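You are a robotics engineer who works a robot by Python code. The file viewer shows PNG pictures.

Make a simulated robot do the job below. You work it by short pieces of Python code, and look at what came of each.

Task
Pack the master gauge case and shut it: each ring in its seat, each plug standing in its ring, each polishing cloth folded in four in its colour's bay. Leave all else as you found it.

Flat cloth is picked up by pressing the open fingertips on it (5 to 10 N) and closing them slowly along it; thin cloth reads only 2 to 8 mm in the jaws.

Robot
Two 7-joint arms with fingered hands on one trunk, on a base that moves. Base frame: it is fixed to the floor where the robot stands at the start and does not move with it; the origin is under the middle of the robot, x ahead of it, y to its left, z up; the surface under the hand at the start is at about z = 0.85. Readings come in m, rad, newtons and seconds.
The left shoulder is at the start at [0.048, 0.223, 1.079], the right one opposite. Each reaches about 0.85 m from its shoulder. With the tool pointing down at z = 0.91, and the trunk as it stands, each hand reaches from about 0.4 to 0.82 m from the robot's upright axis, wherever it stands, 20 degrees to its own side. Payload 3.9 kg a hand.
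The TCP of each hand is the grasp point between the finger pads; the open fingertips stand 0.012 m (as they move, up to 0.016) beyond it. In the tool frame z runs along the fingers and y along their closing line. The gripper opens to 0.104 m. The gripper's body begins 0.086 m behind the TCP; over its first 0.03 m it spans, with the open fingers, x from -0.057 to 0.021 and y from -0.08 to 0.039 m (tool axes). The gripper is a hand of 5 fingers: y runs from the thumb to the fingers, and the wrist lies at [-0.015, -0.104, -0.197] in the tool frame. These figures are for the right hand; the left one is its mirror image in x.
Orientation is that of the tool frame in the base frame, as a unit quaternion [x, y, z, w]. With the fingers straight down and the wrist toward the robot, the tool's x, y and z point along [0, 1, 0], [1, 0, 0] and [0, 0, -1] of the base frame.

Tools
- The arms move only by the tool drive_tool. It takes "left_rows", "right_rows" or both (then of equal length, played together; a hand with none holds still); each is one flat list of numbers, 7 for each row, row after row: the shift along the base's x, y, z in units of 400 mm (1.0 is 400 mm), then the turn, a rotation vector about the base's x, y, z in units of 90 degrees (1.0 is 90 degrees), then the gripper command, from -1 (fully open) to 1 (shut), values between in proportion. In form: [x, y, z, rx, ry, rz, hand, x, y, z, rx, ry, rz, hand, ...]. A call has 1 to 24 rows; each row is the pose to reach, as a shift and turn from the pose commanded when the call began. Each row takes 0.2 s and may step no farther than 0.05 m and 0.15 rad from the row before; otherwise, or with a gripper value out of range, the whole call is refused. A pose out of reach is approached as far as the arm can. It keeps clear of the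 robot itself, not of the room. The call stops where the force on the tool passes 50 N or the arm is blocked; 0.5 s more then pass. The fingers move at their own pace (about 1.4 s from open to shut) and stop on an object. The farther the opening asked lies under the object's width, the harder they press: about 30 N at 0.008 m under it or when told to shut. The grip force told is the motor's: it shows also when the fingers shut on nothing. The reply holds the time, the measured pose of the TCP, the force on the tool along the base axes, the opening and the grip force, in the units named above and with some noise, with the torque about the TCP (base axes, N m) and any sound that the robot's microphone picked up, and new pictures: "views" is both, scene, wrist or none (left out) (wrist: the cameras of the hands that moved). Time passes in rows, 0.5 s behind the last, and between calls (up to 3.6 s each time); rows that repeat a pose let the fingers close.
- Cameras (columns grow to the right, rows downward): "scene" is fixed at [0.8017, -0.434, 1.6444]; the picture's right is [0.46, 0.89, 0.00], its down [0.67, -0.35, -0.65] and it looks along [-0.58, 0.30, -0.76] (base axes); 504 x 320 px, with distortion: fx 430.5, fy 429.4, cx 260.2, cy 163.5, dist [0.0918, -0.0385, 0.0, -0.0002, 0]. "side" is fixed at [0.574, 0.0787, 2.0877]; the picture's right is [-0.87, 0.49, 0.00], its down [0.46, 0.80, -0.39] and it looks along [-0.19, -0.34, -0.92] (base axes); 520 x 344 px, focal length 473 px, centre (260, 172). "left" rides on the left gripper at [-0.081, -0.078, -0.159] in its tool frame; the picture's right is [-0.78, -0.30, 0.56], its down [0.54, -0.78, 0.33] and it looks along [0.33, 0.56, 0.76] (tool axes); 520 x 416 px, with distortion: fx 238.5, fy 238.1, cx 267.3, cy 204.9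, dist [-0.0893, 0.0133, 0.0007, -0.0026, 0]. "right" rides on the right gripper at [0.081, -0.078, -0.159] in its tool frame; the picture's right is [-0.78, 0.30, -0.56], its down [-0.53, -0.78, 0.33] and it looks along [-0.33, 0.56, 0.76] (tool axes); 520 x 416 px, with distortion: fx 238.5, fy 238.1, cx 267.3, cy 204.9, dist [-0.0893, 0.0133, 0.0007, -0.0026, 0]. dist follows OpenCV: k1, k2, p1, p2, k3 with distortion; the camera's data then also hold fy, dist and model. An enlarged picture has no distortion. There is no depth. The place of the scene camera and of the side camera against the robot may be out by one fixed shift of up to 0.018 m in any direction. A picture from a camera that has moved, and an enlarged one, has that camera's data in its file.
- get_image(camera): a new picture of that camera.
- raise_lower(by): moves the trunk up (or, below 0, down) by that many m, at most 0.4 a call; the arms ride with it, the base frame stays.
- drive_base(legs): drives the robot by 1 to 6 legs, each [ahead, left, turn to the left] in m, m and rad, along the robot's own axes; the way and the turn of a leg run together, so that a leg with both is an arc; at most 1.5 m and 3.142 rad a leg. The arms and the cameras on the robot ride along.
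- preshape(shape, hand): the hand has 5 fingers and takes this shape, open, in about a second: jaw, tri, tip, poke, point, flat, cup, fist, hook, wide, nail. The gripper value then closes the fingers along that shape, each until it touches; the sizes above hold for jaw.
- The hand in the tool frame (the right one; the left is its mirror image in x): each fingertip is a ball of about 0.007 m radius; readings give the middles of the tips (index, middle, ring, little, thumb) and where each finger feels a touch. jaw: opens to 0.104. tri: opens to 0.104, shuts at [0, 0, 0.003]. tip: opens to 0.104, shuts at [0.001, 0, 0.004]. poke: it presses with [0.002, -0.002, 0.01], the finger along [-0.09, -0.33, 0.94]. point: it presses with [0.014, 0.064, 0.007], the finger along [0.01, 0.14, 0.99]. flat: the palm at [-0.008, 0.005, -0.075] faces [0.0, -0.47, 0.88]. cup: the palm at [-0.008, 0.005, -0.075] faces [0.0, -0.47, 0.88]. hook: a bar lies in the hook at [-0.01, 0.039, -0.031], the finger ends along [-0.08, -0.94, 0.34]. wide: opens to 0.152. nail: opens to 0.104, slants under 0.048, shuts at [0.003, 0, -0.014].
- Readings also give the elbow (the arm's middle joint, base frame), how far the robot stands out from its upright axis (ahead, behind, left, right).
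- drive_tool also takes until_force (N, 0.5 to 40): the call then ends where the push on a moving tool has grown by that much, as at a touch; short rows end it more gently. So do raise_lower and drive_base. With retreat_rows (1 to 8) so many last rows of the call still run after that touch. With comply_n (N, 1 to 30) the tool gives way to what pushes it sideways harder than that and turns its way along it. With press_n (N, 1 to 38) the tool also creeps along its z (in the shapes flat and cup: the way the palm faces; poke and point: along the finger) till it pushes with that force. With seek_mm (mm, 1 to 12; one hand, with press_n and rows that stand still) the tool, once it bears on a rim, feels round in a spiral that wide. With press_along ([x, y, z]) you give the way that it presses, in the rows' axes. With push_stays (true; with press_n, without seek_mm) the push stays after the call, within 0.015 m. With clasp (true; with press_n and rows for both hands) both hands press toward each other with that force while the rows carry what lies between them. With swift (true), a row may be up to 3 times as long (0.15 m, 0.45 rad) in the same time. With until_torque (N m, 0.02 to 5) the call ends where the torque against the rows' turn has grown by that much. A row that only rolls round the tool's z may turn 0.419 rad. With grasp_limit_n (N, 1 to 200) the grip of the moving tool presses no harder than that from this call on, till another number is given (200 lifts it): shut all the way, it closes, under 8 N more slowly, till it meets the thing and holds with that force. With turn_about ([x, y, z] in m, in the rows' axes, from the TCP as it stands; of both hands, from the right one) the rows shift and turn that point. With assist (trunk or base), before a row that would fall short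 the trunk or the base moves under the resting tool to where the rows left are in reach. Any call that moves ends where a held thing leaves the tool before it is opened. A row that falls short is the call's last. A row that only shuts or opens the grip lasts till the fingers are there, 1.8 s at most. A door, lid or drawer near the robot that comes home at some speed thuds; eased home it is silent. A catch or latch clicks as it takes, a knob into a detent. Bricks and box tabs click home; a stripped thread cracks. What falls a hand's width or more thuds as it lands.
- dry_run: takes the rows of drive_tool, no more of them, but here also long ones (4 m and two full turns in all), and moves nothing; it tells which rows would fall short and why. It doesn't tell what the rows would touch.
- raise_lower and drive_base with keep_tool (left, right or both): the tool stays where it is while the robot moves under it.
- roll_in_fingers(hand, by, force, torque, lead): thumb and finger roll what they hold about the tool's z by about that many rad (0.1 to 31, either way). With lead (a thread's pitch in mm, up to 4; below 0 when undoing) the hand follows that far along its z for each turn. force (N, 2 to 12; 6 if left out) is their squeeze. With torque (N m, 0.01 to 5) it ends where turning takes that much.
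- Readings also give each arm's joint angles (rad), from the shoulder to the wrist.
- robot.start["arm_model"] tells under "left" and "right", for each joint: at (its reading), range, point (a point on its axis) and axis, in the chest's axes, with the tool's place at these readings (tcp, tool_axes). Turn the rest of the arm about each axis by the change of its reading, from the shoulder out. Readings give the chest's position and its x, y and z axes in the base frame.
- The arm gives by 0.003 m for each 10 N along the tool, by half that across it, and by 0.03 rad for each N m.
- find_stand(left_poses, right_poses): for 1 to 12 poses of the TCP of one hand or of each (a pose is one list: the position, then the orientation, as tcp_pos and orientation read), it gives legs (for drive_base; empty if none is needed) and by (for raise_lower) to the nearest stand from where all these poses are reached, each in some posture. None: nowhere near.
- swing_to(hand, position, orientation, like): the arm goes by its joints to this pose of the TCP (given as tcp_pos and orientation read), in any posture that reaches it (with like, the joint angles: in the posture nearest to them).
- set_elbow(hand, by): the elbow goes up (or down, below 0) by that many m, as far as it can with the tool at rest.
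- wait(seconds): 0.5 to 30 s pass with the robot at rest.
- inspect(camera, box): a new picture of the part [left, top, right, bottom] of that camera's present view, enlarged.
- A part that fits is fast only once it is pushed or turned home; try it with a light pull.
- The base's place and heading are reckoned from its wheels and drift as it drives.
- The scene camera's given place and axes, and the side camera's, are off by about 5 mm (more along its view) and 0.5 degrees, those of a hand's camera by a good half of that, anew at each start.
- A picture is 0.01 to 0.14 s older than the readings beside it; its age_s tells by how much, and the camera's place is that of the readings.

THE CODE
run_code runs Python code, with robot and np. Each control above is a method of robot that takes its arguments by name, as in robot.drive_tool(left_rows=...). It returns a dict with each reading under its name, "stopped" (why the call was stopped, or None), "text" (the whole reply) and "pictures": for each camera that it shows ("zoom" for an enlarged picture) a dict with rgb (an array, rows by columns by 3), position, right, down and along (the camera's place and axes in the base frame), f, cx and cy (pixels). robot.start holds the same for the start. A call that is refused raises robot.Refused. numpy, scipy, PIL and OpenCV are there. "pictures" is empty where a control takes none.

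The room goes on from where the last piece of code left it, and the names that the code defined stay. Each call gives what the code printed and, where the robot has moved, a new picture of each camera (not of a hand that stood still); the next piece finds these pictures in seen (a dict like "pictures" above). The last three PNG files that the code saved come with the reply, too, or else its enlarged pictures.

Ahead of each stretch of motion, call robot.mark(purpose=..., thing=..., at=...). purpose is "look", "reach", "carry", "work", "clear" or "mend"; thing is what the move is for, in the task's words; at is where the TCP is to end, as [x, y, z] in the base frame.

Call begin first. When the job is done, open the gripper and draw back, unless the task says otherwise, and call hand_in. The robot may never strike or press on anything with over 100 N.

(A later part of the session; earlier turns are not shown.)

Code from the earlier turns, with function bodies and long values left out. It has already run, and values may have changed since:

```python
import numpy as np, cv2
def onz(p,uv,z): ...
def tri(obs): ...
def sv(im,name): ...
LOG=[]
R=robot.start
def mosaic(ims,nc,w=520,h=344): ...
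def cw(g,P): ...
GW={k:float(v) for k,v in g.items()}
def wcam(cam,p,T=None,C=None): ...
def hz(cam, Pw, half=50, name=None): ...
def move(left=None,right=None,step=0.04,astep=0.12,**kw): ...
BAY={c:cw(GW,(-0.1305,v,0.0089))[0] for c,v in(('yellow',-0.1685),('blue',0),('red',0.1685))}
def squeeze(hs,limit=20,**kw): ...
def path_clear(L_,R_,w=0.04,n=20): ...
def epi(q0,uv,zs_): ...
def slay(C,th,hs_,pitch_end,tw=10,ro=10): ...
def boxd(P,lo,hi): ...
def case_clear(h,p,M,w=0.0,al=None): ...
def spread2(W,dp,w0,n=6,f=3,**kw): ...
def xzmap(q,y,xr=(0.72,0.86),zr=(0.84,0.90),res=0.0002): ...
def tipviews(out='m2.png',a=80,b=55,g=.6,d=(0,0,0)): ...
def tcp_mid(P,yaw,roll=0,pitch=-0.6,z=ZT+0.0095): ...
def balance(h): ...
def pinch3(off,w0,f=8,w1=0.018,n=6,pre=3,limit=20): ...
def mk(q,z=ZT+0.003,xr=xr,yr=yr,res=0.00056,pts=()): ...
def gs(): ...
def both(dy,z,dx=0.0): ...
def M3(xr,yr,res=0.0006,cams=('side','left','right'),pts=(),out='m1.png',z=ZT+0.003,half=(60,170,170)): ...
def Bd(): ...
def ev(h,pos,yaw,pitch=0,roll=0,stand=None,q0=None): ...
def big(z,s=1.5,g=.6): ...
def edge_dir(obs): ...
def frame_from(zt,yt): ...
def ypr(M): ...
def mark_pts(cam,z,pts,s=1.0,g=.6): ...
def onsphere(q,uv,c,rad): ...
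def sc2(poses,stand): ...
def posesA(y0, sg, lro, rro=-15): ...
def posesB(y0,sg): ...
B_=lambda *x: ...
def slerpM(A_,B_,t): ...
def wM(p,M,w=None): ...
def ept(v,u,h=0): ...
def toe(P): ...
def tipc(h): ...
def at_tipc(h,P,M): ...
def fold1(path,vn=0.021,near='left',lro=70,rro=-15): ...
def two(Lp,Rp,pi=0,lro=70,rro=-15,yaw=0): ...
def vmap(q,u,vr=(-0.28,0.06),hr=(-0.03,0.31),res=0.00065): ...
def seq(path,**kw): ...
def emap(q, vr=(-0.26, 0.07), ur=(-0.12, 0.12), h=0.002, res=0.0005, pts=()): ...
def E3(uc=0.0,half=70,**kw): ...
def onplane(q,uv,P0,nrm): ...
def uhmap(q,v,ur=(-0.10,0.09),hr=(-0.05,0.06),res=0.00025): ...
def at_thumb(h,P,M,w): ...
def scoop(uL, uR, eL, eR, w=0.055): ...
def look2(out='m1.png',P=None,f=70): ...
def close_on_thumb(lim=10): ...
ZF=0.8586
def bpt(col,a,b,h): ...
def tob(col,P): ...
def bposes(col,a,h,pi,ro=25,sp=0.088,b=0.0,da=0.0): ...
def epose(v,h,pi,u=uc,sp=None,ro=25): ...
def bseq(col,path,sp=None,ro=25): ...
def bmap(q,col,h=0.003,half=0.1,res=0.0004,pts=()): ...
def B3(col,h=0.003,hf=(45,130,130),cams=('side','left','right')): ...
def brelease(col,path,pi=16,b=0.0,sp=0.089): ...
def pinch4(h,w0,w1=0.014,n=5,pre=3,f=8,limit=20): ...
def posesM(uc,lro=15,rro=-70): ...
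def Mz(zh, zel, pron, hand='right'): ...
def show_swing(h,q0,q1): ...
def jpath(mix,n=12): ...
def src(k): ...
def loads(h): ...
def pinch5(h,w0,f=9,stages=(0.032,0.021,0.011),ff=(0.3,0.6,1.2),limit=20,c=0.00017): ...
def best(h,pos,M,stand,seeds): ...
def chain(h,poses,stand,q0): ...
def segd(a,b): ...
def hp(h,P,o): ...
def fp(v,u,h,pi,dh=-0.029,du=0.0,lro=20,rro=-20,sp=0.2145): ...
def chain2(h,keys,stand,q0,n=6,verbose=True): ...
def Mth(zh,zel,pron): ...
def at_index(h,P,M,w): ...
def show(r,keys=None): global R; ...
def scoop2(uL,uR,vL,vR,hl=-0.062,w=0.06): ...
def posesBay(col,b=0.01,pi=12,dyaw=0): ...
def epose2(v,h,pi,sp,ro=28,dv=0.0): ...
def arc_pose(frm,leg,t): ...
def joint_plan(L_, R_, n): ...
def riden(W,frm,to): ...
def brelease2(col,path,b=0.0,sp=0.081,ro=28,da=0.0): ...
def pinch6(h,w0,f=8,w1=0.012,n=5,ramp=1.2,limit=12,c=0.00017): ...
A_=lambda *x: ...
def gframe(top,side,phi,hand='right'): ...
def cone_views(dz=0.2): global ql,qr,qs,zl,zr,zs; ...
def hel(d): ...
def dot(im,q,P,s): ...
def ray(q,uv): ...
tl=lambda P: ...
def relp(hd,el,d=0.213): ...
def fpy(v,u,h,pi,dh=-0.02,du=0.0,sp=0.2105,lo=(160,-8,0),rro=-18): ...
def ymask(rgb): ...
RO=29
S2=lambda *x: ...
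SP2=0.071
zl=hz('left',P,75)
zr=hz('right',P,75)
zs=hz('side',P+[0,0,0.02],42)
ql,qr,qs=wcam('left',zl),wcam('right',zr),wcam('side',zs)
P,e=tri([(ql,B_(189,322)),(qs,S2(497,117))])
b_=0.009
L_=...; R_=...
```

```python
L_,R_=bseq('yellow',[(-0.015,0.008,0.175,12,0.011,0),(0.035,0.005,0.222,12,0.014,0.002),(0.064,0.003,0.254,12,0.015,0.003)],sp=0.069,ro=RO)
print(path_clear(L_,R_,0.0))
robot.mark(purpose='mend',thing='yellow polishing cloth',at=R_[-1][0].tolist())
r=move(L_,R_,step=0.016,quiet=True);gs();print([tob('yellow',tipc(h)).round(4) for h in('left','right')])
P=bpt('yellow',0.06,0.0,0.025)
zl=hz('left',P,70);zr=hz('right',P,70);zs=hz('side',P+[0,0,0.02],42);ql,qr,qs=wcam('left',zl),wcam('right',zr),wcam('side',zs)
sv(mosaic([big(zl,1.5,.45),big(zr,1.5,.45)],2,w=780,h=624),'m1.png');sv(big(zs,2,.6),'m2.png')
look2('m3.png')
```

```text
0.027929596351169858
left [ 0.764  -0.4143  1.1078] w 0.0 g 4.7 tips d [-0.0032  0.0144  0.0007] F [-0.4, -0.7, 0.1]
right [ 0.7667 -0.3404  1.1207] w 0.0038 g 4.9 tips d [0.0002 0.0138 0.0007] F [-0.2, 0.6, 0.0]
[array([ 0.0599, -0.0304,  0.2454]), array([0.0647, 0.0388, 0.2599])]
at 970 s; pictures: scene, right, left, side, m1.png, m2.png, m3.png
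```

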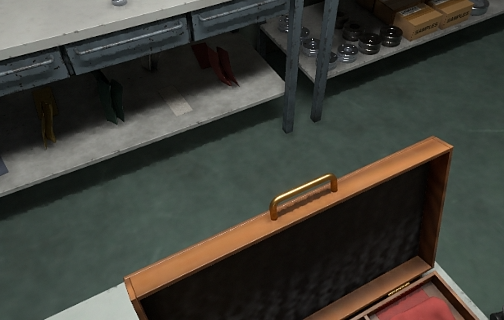

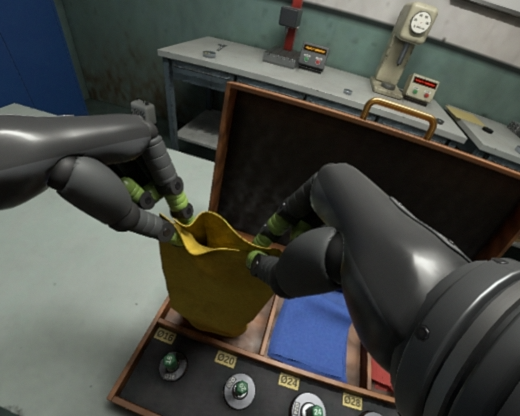

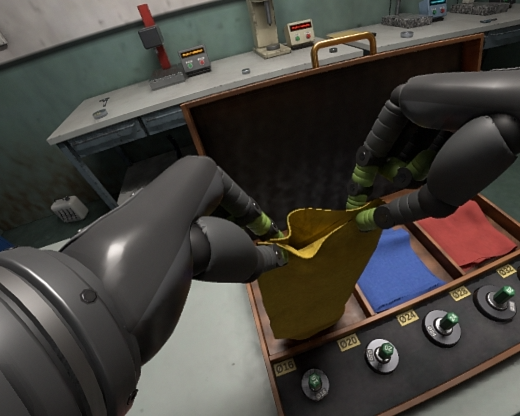

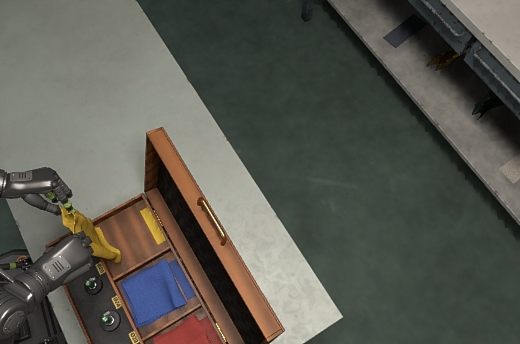

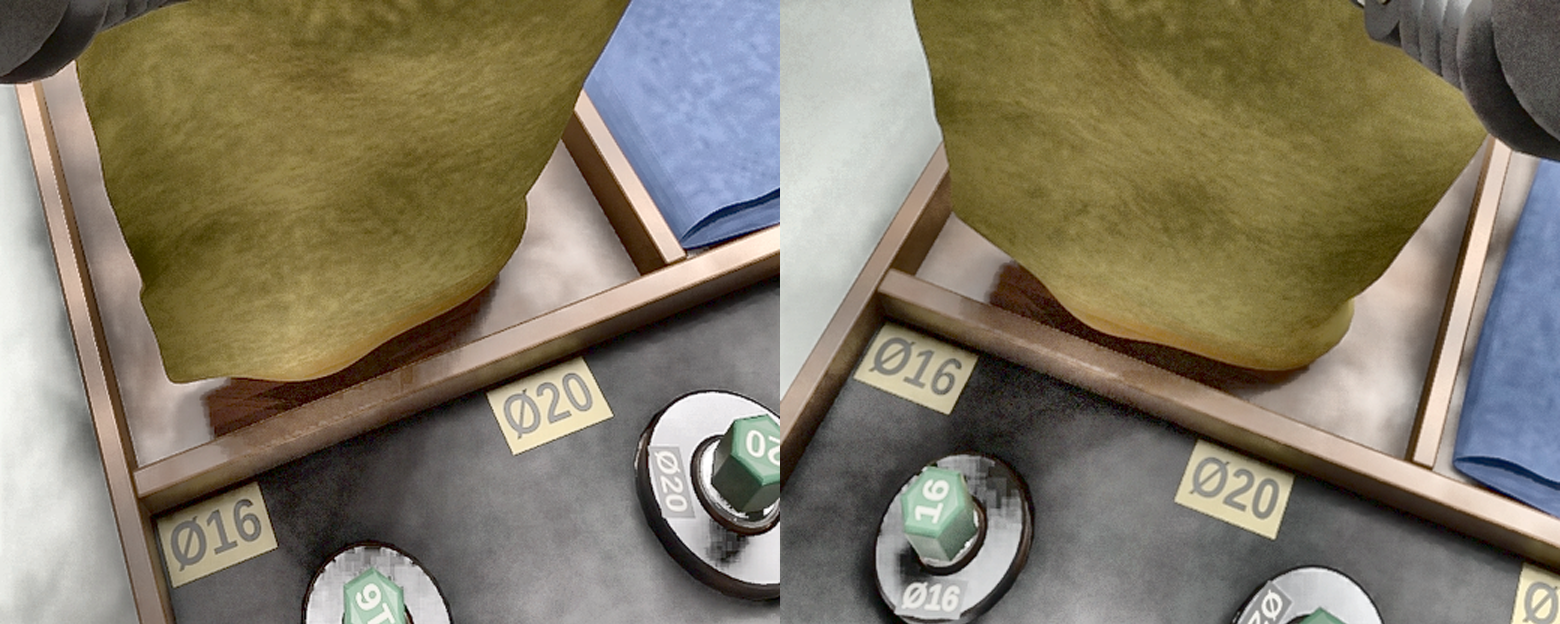

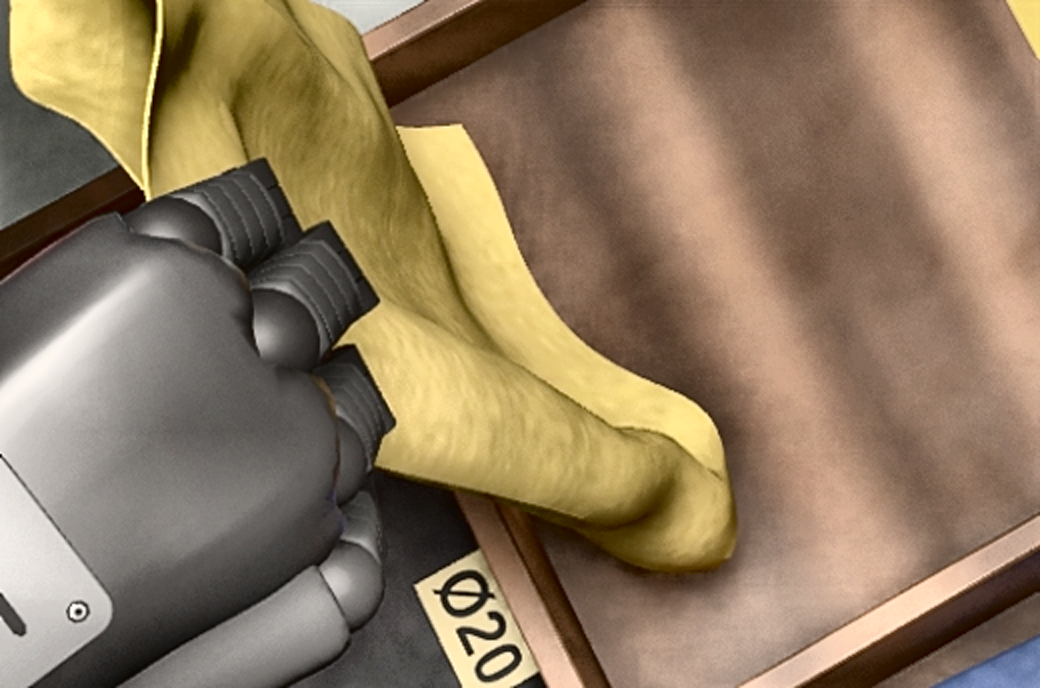

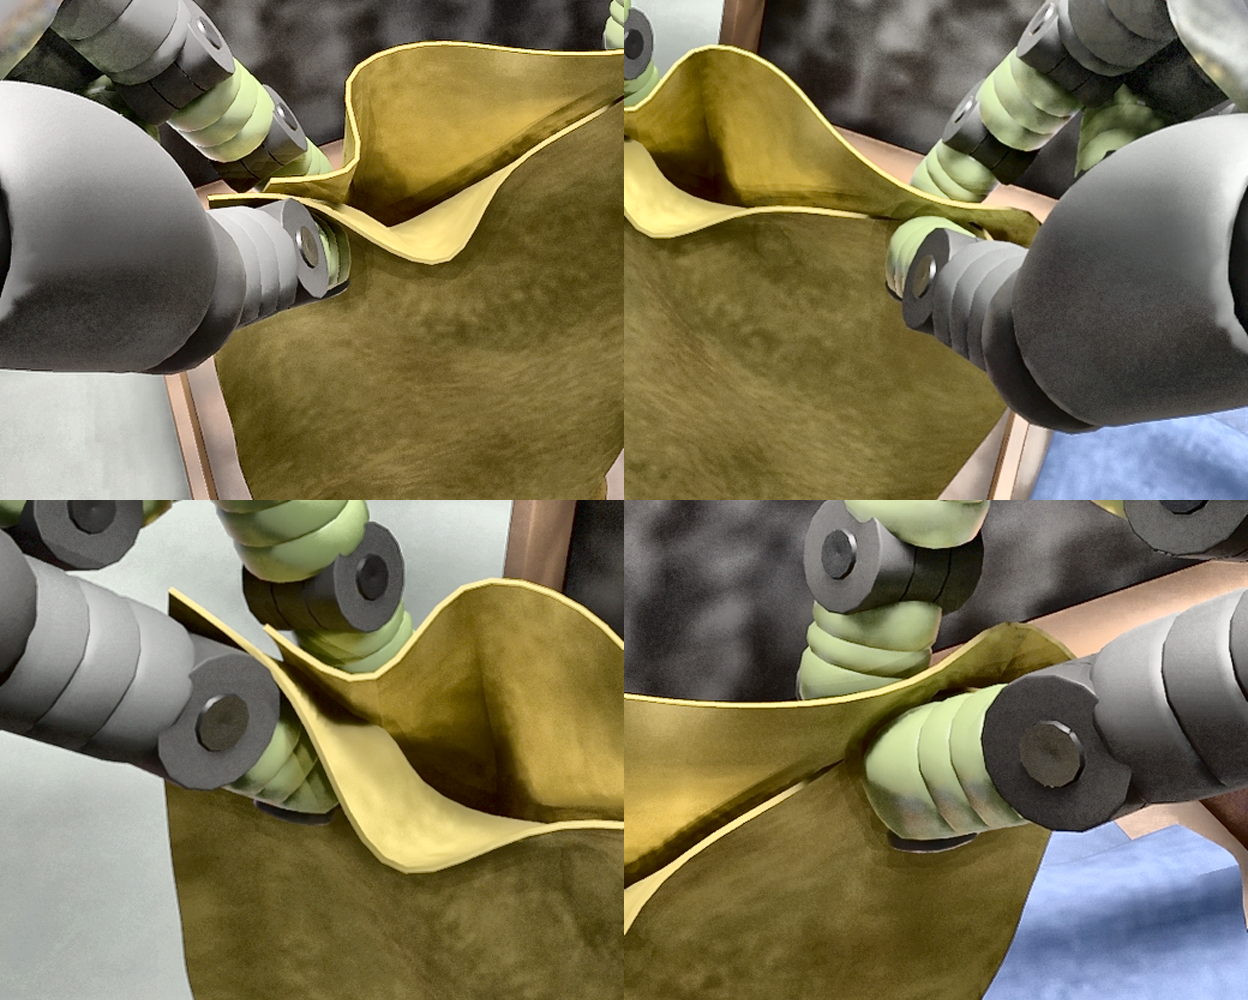

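```python
for nm,obs in(('left far corner',[(ql,B_(172,382)),(qs,S2(462,125))]),('lobe LR',[(ql,B_(526,212)),(qr,B_(573,305))]),('lobe RS',[(qr,B_(573,310)),(qs,S2(728,555))]),('lobe LS',[(ql,B_(526,215)),(qs,S2(728,555))]),('neck',[(ql,B_(524,197)),(qr,B_(566,297))]),('near end',[(ql,B_(492,280)),(qr,B_(515,367))]),('near wave',[(ql,B_(300,380)),(qr,B_(310,325))])):
    P,e=tri(obs);print(nm,tob('yellow',P).round(4),e)
z1=hz('left',(tipc('left')+tipc('right'))/2,90);z2=hz('right',(tipc('left')+tipc('right'))/2,90);q1,q2=wcam('left',z1),wcam('right',z2)
sv(mosaic([big(z1,1.5,.5),big(z2,1.5,.5)],2,w=780,h=624),'m1.png')
z3=robot.get_image(camera='scene')['pictures']['scene']
```

```text
left far corner [ 0.0565 -0.0654  0.008 ] [0.0004, 0.0004]
lobe LR [0.0519 0.0495 0.0334] [0.0029, 0.0029]
lobe RS [0.0452 0.0511 0.0162] [0.0012, 0.0012]
lobe LS [0.0477 0.0526 0.0136] [0.002, 0.002]
neck [0.0544 0.0469 0.049 ] [0.0016, 0.0016]
near end [ 0.0591  0.0384 -0.0025] [0.0008, 0.0008]
near wave [ 0.0655 -0.0281 -0.0094] [0.0018, 0.0018]
at 970 s; pictures: m1.png
```

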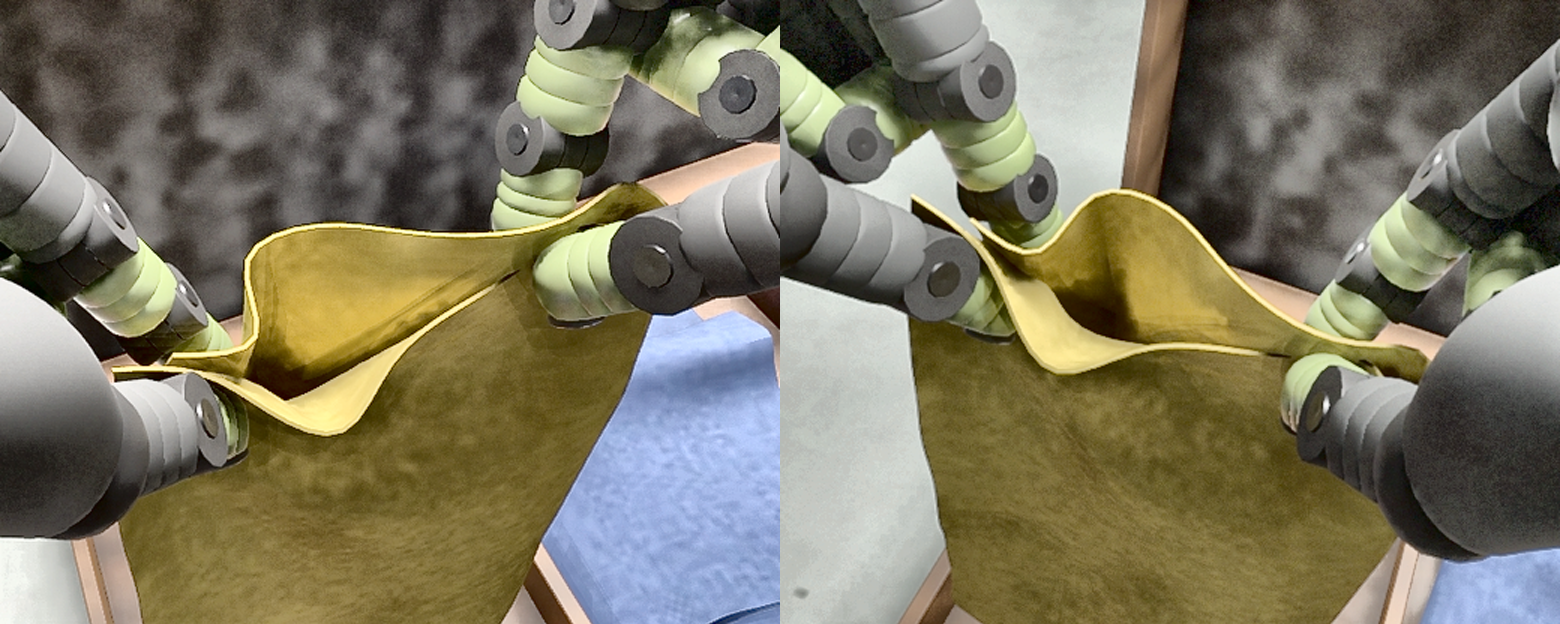

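```python
L_,R_=bseq('yellow',[(0.064,0.006,0.271,12,0.016,0.003)],sp=0.078,ro=RO)
robot.mark(purpose='mend',thing='yellow polishing cloth',at=R_[-1][0].tolist())
r=move(L_,R_,step=0.008,quiet=True);gs();print([tob('yellow',tipc(h)).round(4) for h in('left','right')])
P=bpt('yellow',0.06,0.0,0.03)
zl=hz('left',P,70);zr=hz('right',P,70);zs=hz('side',P+[0,0,0.02],42);ql,qr,qs=wcam('left',zl),wcam('right',zr),wcam('side',zs)
sv(mosaic([big(zl,1.5,.45),big(zr,1.5,.45)],2,w=780,h=624),'m1.png');sv(big(zs,2,.6),'m2.png')
z1=hz('left',(tipc('left')+tipc('right'))/2,90);z2=hz('right',(tipc('left')+tipc('right'))/2,90);q1,q2=wcam('left',z1),wcam('right',z2)
sv(mosaic([big(z1,1.5,.5),big(z2,1.5,.5)],2,w=780,h=624),'m3.png')
```

```text
left [ 0.7681 -0.4165  1.1274] w 0.0 g 5.0 tips d [-0.0039  0.0139  0.0002] F [0.5, 0.3, -0.4]
right [ 0.7673 -0.3334  1.1402] w 0.0038 g 5.0 tips d [0.0002 0.0138 0.0007] F [1.2, -1.2, -0.2]
[array([ 0.0637, -0.0329,  0.2647]), array([0.0655, 0.0458, 0.2794])]
at 973 s; pictures: scene, right, left, side, m1.png, m2.png, m3.png
```

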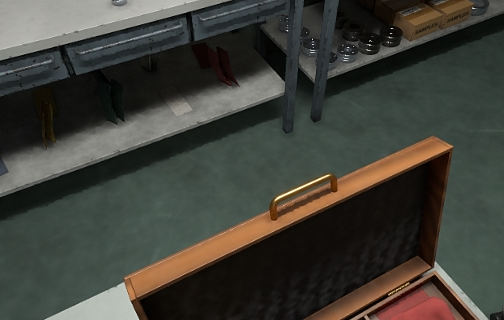

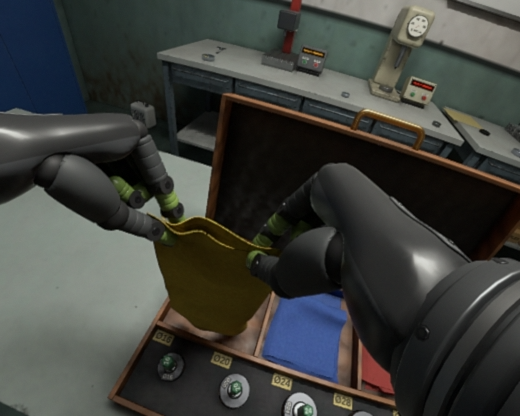

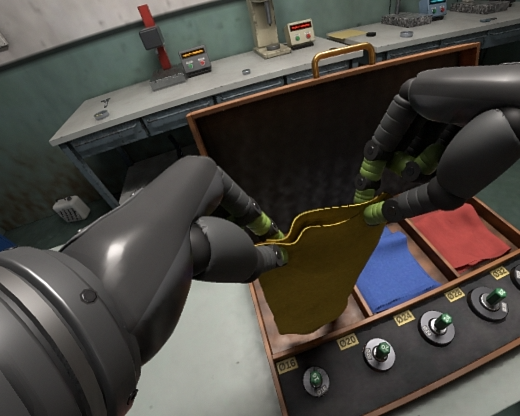

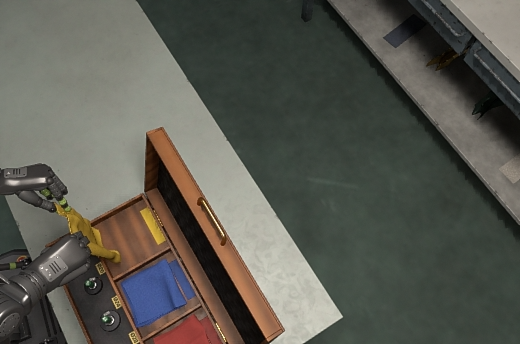

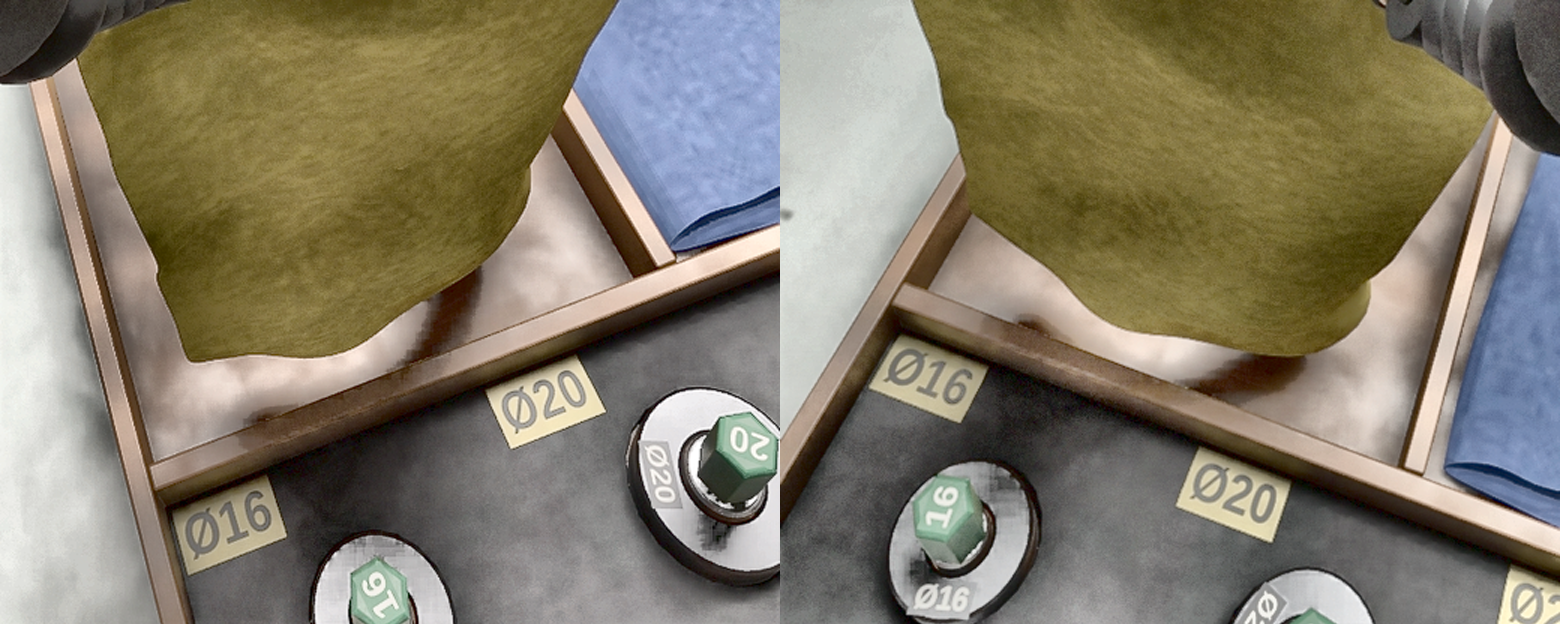

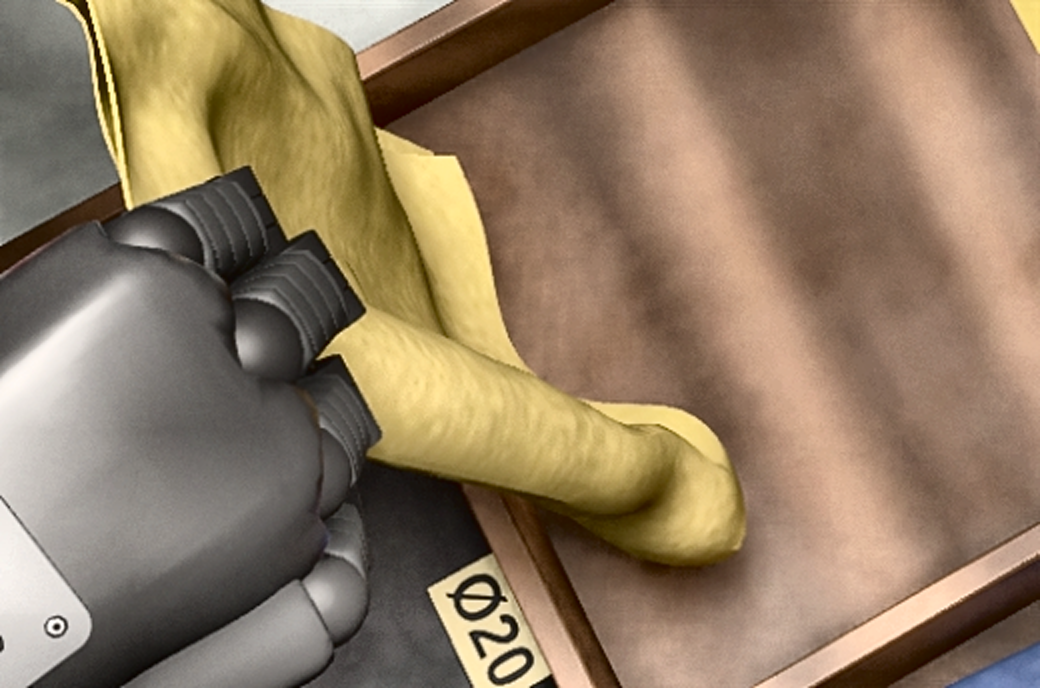

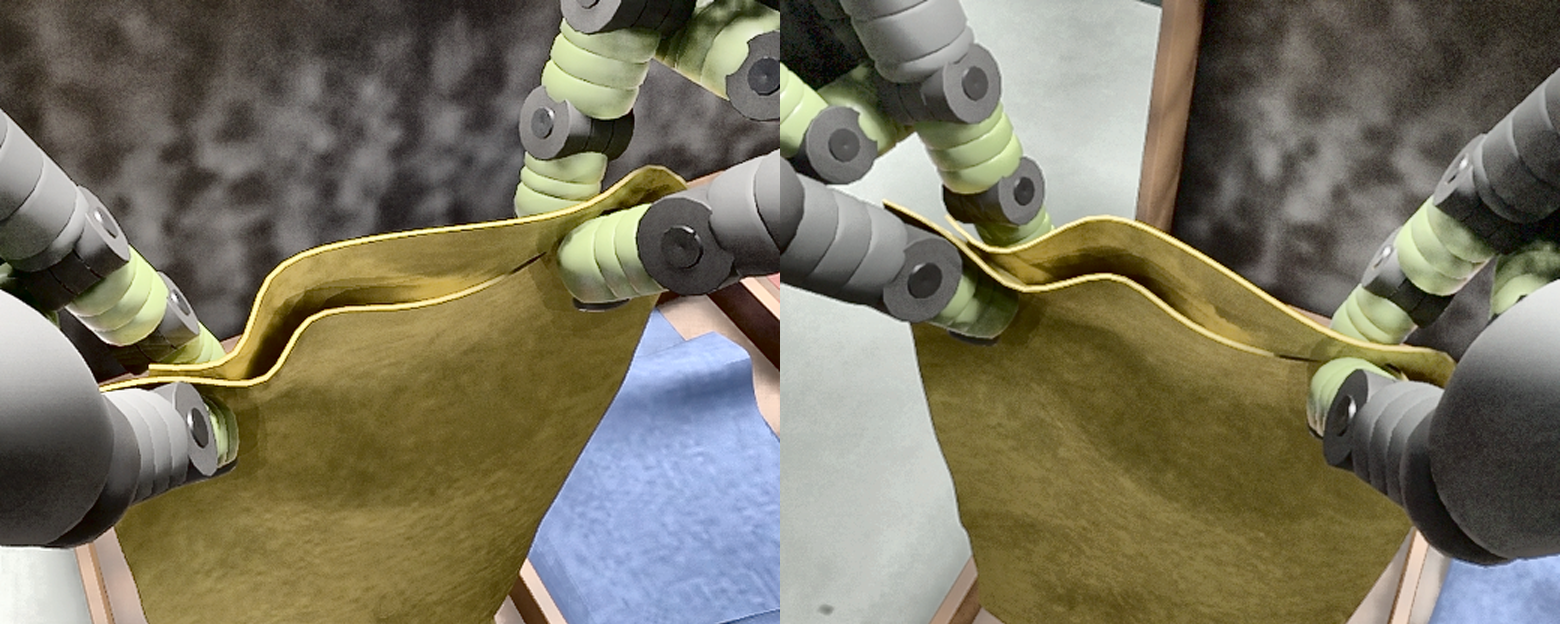

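```python
SP2=0.079;b_=0.007
L_,R_=bseq('yellow',[(0.070,b_,0.257,12,0.016,0.006),(0.069,b_,0.249,12,0.016,0.006),(0.042,b_,0.237,12,0.016,0.004),(0.008,b_,0.206,12,0.016,0.001),(-0.058,b_,0.136,12,0.015,-0.002)],sp=SP2,ro=RO)
robot.mark(purpose='mend',thing='yellow polishing cloth',at=R_[-1][0].tolist())
r=move(L_,R_,step=0.013,quiet=True);gs();print([tob('yellow',tipc(h)).round(4) for h in('left','right')])
Q=B3('yellow',hf=(45,170,170))
```

```text
left [ 0.6459 -0.4192  0.9915] w 0.0 g 5.3 tips d [-0.0043  0.0133  0.0006] F [0.5, 0.0, -0.3]
right [ 0.6434 -0.3392  1.0048] w 0.0038 g 4.7 tips d [0.0002 0.0138 0.0007] F [-1.2, -0.2, -0.5]
[array([-0.0589, -0.0328,  0.1289]), array([-0.0585,  0.0432,  0.144 ])]
at 978 s; pictures: scene, right, left, side, m1.png, m2.png
```

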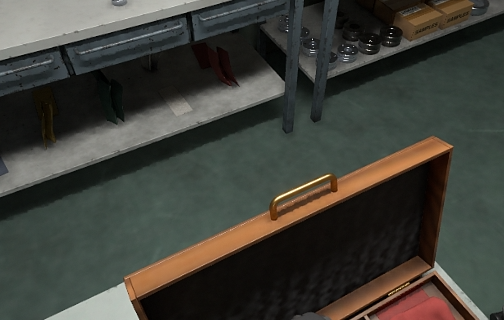

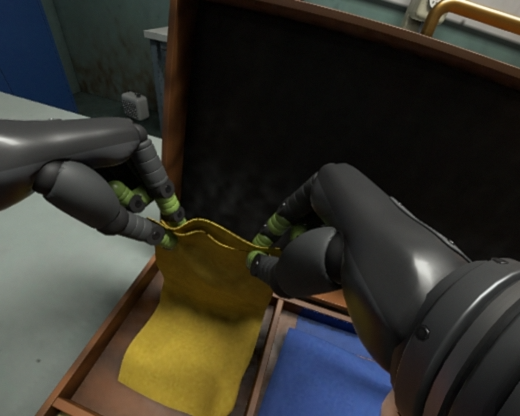

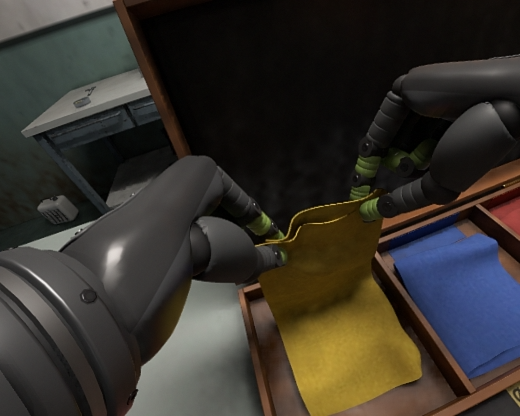

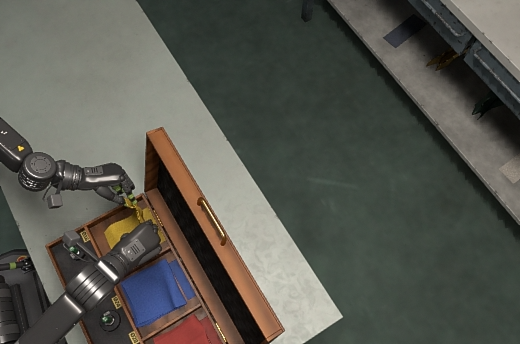

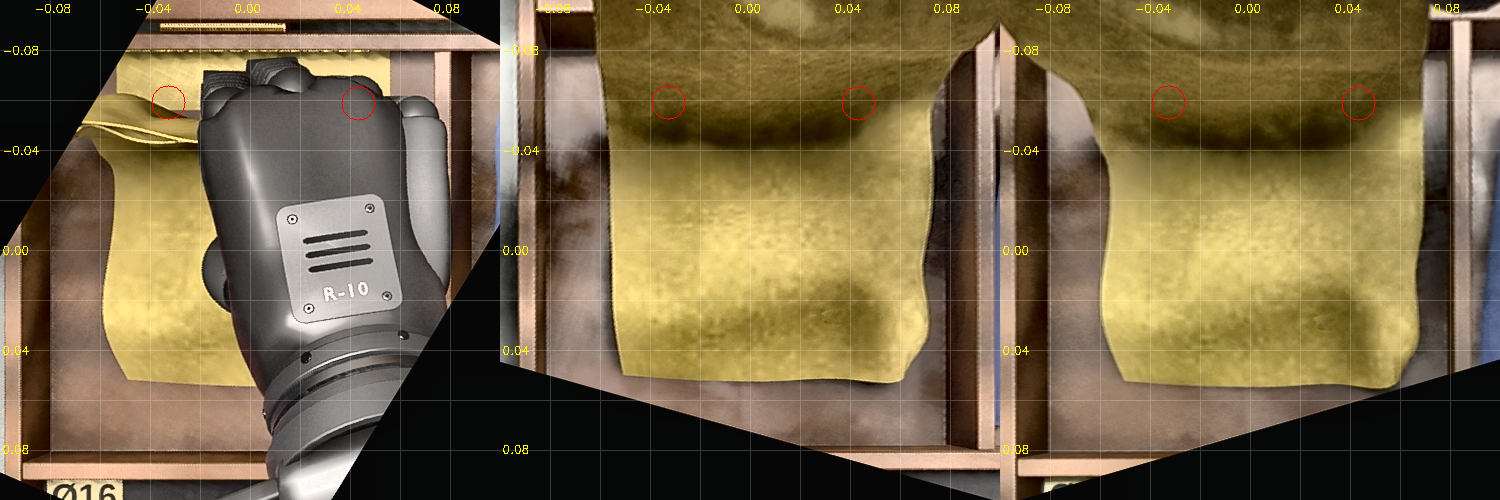

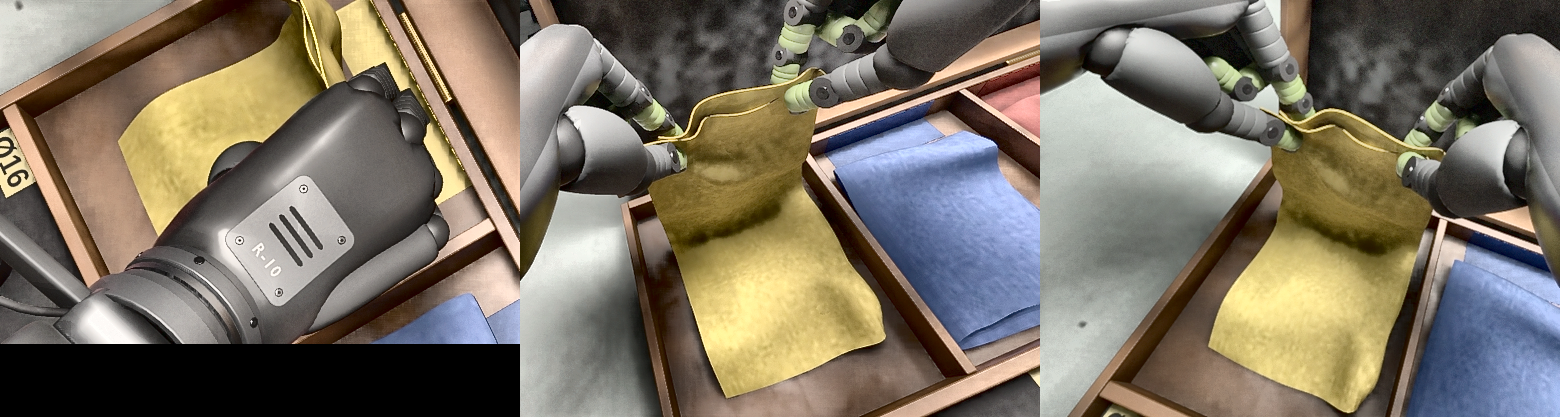

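```python
P=bpt('yellow',0.03,-0.05,0.005)
zl=hz('left',P,55);zr=hz('right',P,55);zs=hz('side',P,22);ql,qr,qs=wcam('left',zl),wcam('right',zr),wcam('side',zs)
sv(mosaic([big(zl,1.5,.5),big(zr,1.5,.5)],2,w=780,h=624),'m1.png');sv(big(zs,2,.6),'m2.png')
P=bpt('yellow',0.04,0.045,0.008)
zl2=hz('left',P,55);zr2=hz('right',P,55);ql2,qr2=wcam('left',zl2),wcam('right',zr2)
sv(mosaic([big(zl2,1.5,.5),big(zr2,1.5,.5)],2,w=780,h=624),'m3.png')
print([tob('yellow',q['position']).round(3) for q in(ql,qr,qs)])
```

```text
[array([ 0.057, -0.045,  0.286]), array([0.056, 0.054, 0.304]), array([-0.123,  0.459,  1.232])]
at 978 s; pictures: m1.png, m2.png, m3.png
```

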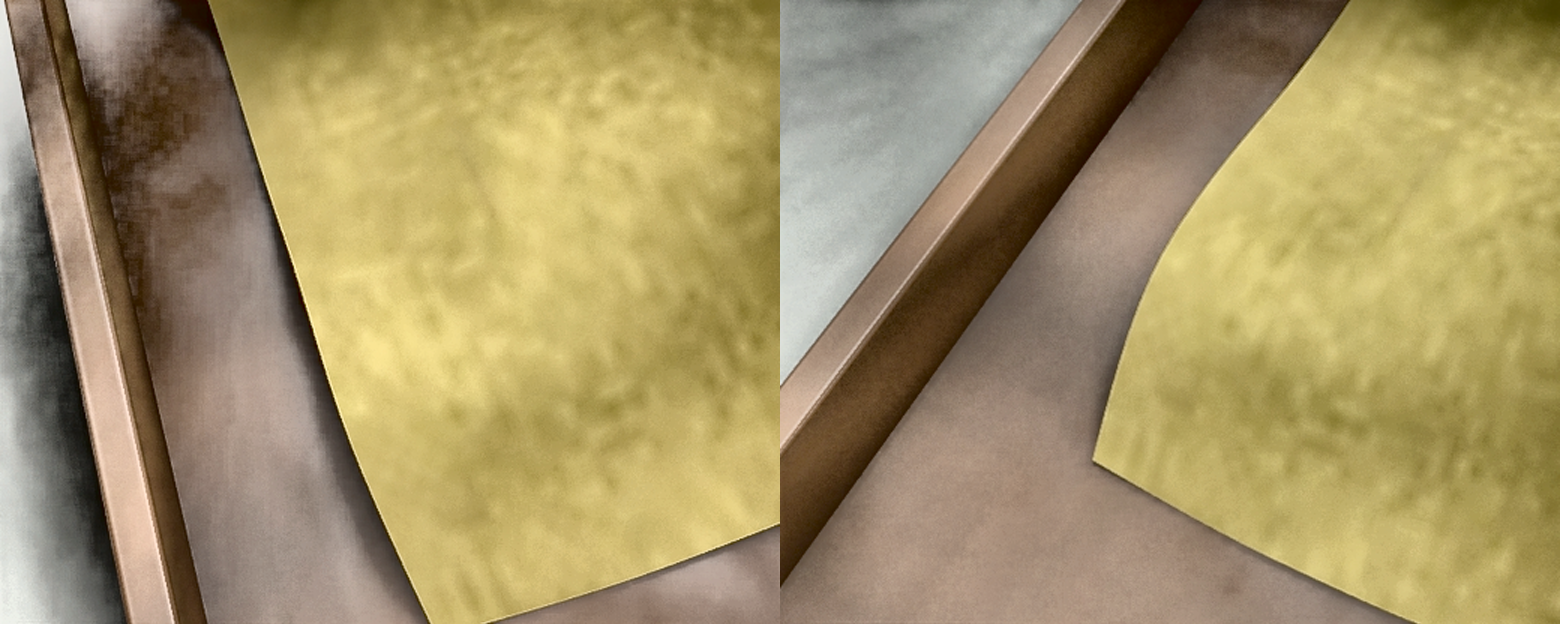

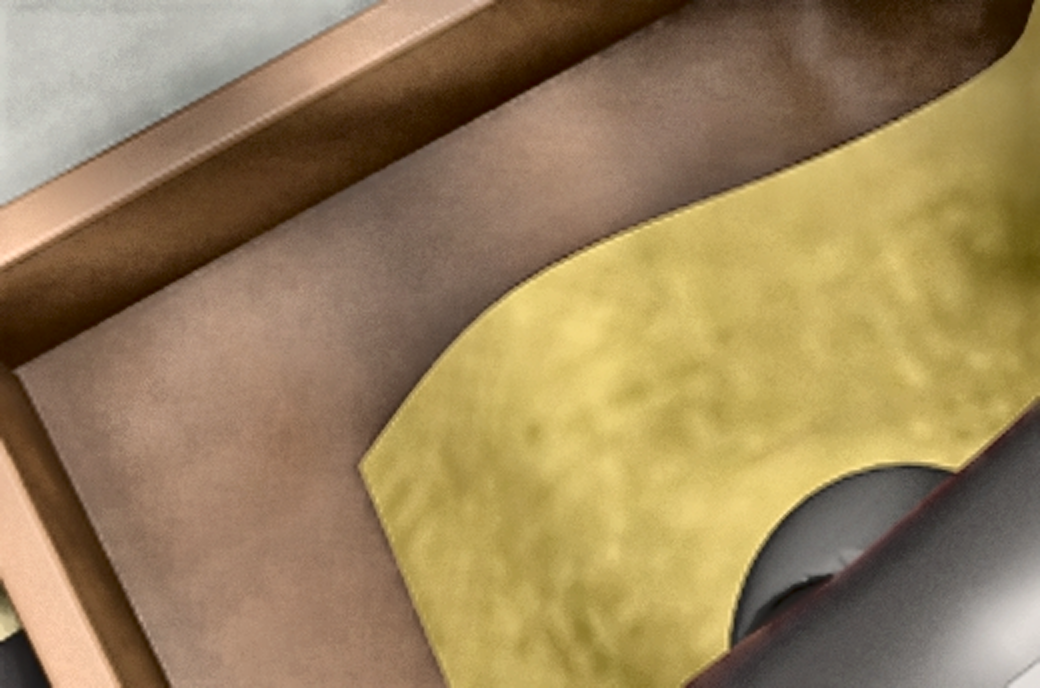

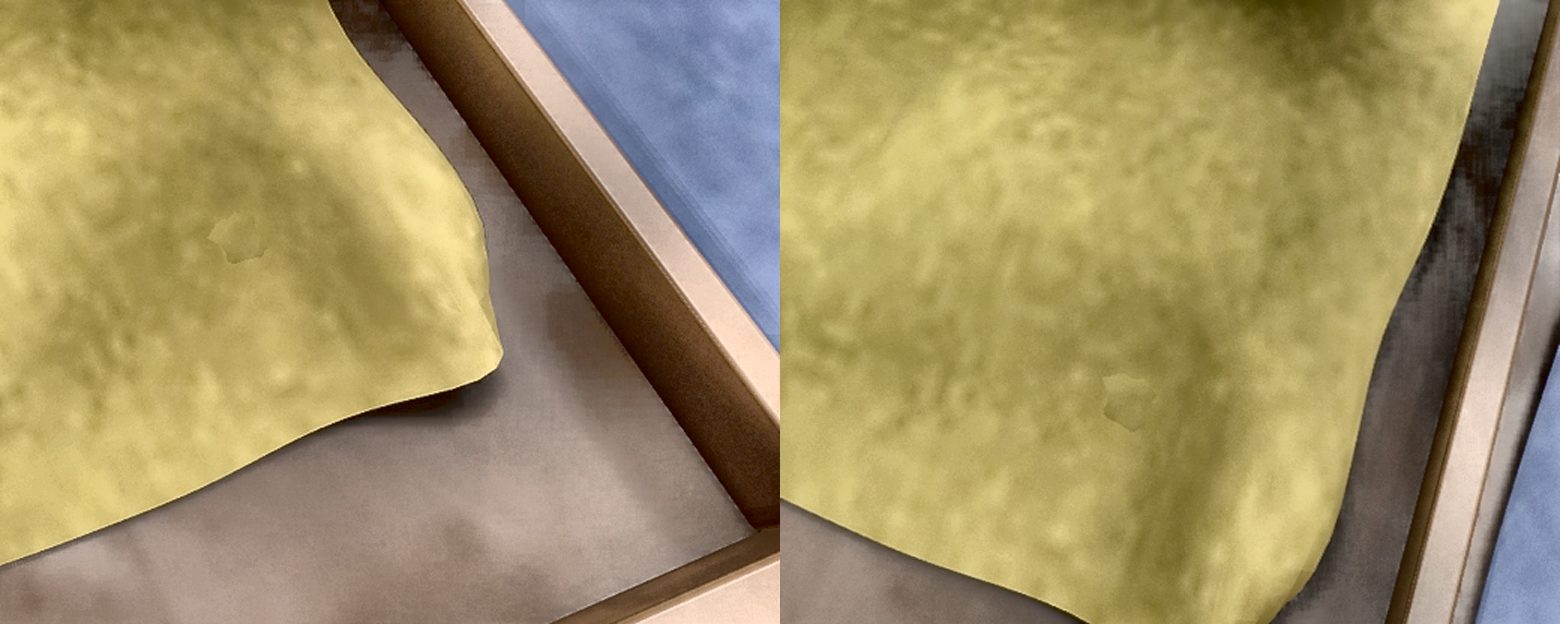

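```python
z=[hz('left',tipc('left'),45),hz('right',tipc('right'),45),hz('right',tipc('left'),38),hz('left',tipc('right'),38)]
sv(mosaic([big(k,1.2,.5) for k in z],2,w=624,h=500),'m1.png')
for a,h in((-0.058,0.136),(-0.06,0.19),(-0.06,0.24),(0.10,0.27)):
    o=bposes('yellow',a,h,12,ro=RO,sp=SP2,b=0.005);print(a,h,np.array([case_clear(k,*o[k],0) for k in o]).min(0))
print([ (l['time'],l.get('left_gripper_width'),l.get('right_gripper_width'),l.get('left_fingertips',[[0]])[0]) for l in LOG[-9:]])
```

```text
-0.058 0.136 [0.104 0.152 0.035]
-0.06 0.19 [0.157 0.193 0.047]
-0.06 0.24 [0.207 0.232 0.06 ]
0.1 0.27 [0.236 0.205 0.222]
[(942.1, 0.09, 0.0906, [0.0005, 0.0521, 0.0039]), (945.3, 0.0, 0.0067, [-0.0022, 0.006, 0.0048]), (951.6, 0.0, 0.0051, [-0.0022, 0.006, 0.0048]), (954.4, 0.0, 0.0038, [-0.0022, 0.006, 0.0048]), (957.7, 0.0, 0.0038, [-0.0022, 0.006, 0.0048]), (962.3, 0.0, 0.0038, [-0.0022, 0.006, 0.0048]), (966.6, 0.0, 0.0038, [-0.0022, 0.006, 0.0048]), (971.5, 0.0, 0.0038, [-0.0022, 0.006, 0.0048]), (977.2, 0.0, 0.0038, [-0.0022, 0.006, 0.0048])]
at 978 s; pictures: m1.png
```

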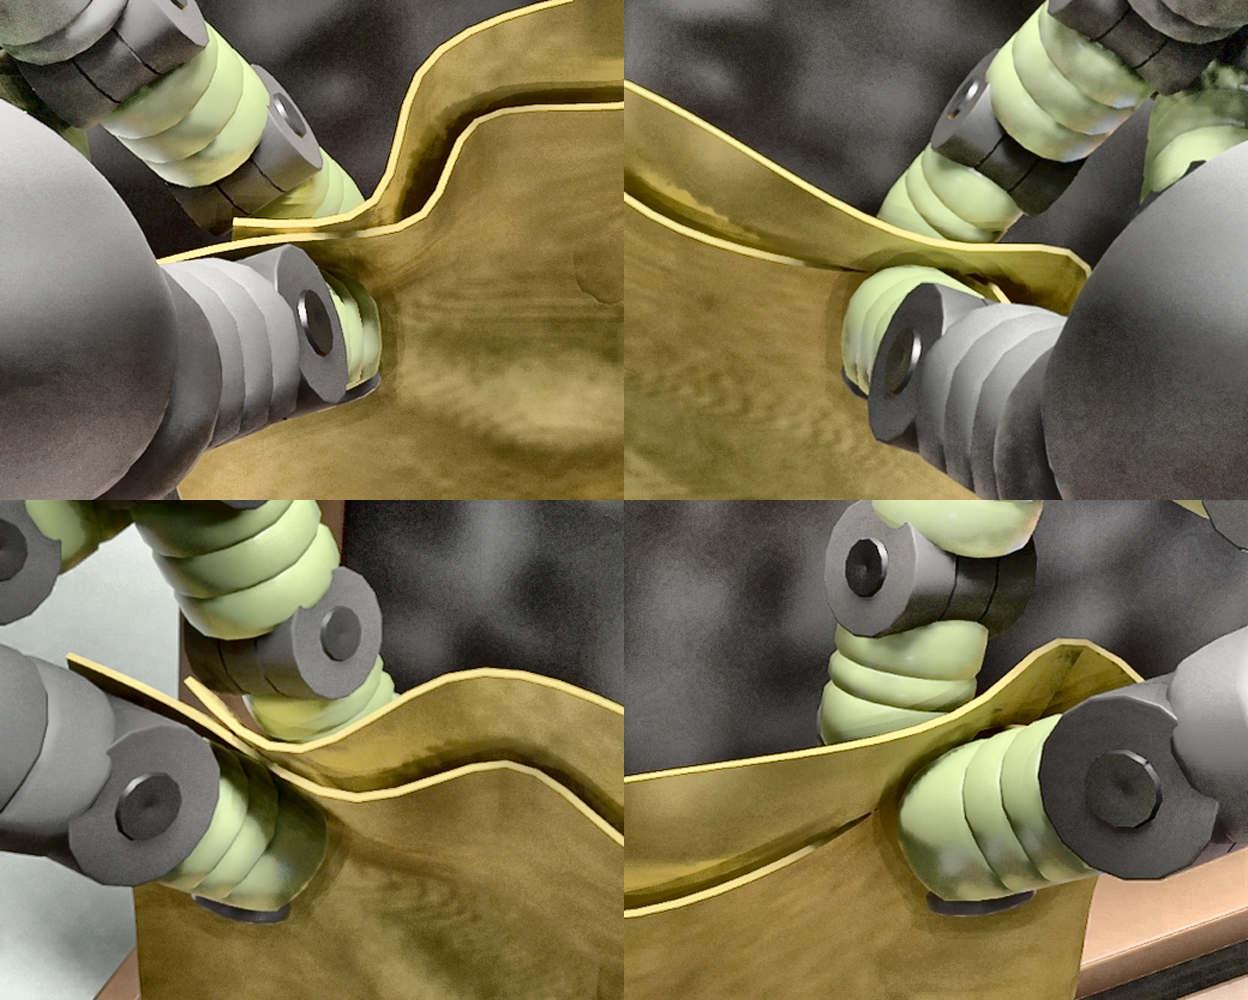

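```python
L_,R_=bseq('yellow',[(-0.062,b_,0.19,12,0.016,0),(-0.062,b_,0.232,12,0.016,0),(-0.058,b_,0.256,12,0.016,0),(-0.02,b_,0.285,12,0.016,0.002),(0.066,b_,0.29,12,0.016,0.004)],sp=SP2,ro=RO)
robot.mark(purpose='mend',thing='yellow polishing cloth',at=R_[-1][0].tolist())
r=move(L_,R_,step=0.015,quiet=True);gs();print([tob('yellow',tipc(h)).round(4) for h in('left','right')])
P=bpt('yellow',0.06,0.0,0.05)
zl=hz('left',P,70);zr=hz('right',P,70);zs=hz('side',P+[0,0,0.02],42);ql,qr,qs=wcam('left',zl),wcam('right',zr),wcam('side',zs)
sv(mosaic([big(zl,1.5,.45),big(zr,1.5,.45)],2,w=780,h=624),'m1.png');sv(big(zs,2,.6),'m2.png')
```

```text
left [ 0.7706 -0.4165  1.1433] w 0.0 g 4.6 tips d [-0.0048  0.013   0.0013] F [0.3, -0.4, -0.1]
right [ 0.7679 -0.3312  1.1594] w 0.0038 g 4.8 tips d [0.0002 0.0138 0.0007] F [0.2, 0.1, -0.3]
[array([ 0.0658, -0.0337,  0.2809]), array([0.0661, 0.0481, 0.2986])]
at 983 s; pictures: scene, right, left, side, m1.png, m2.png
```

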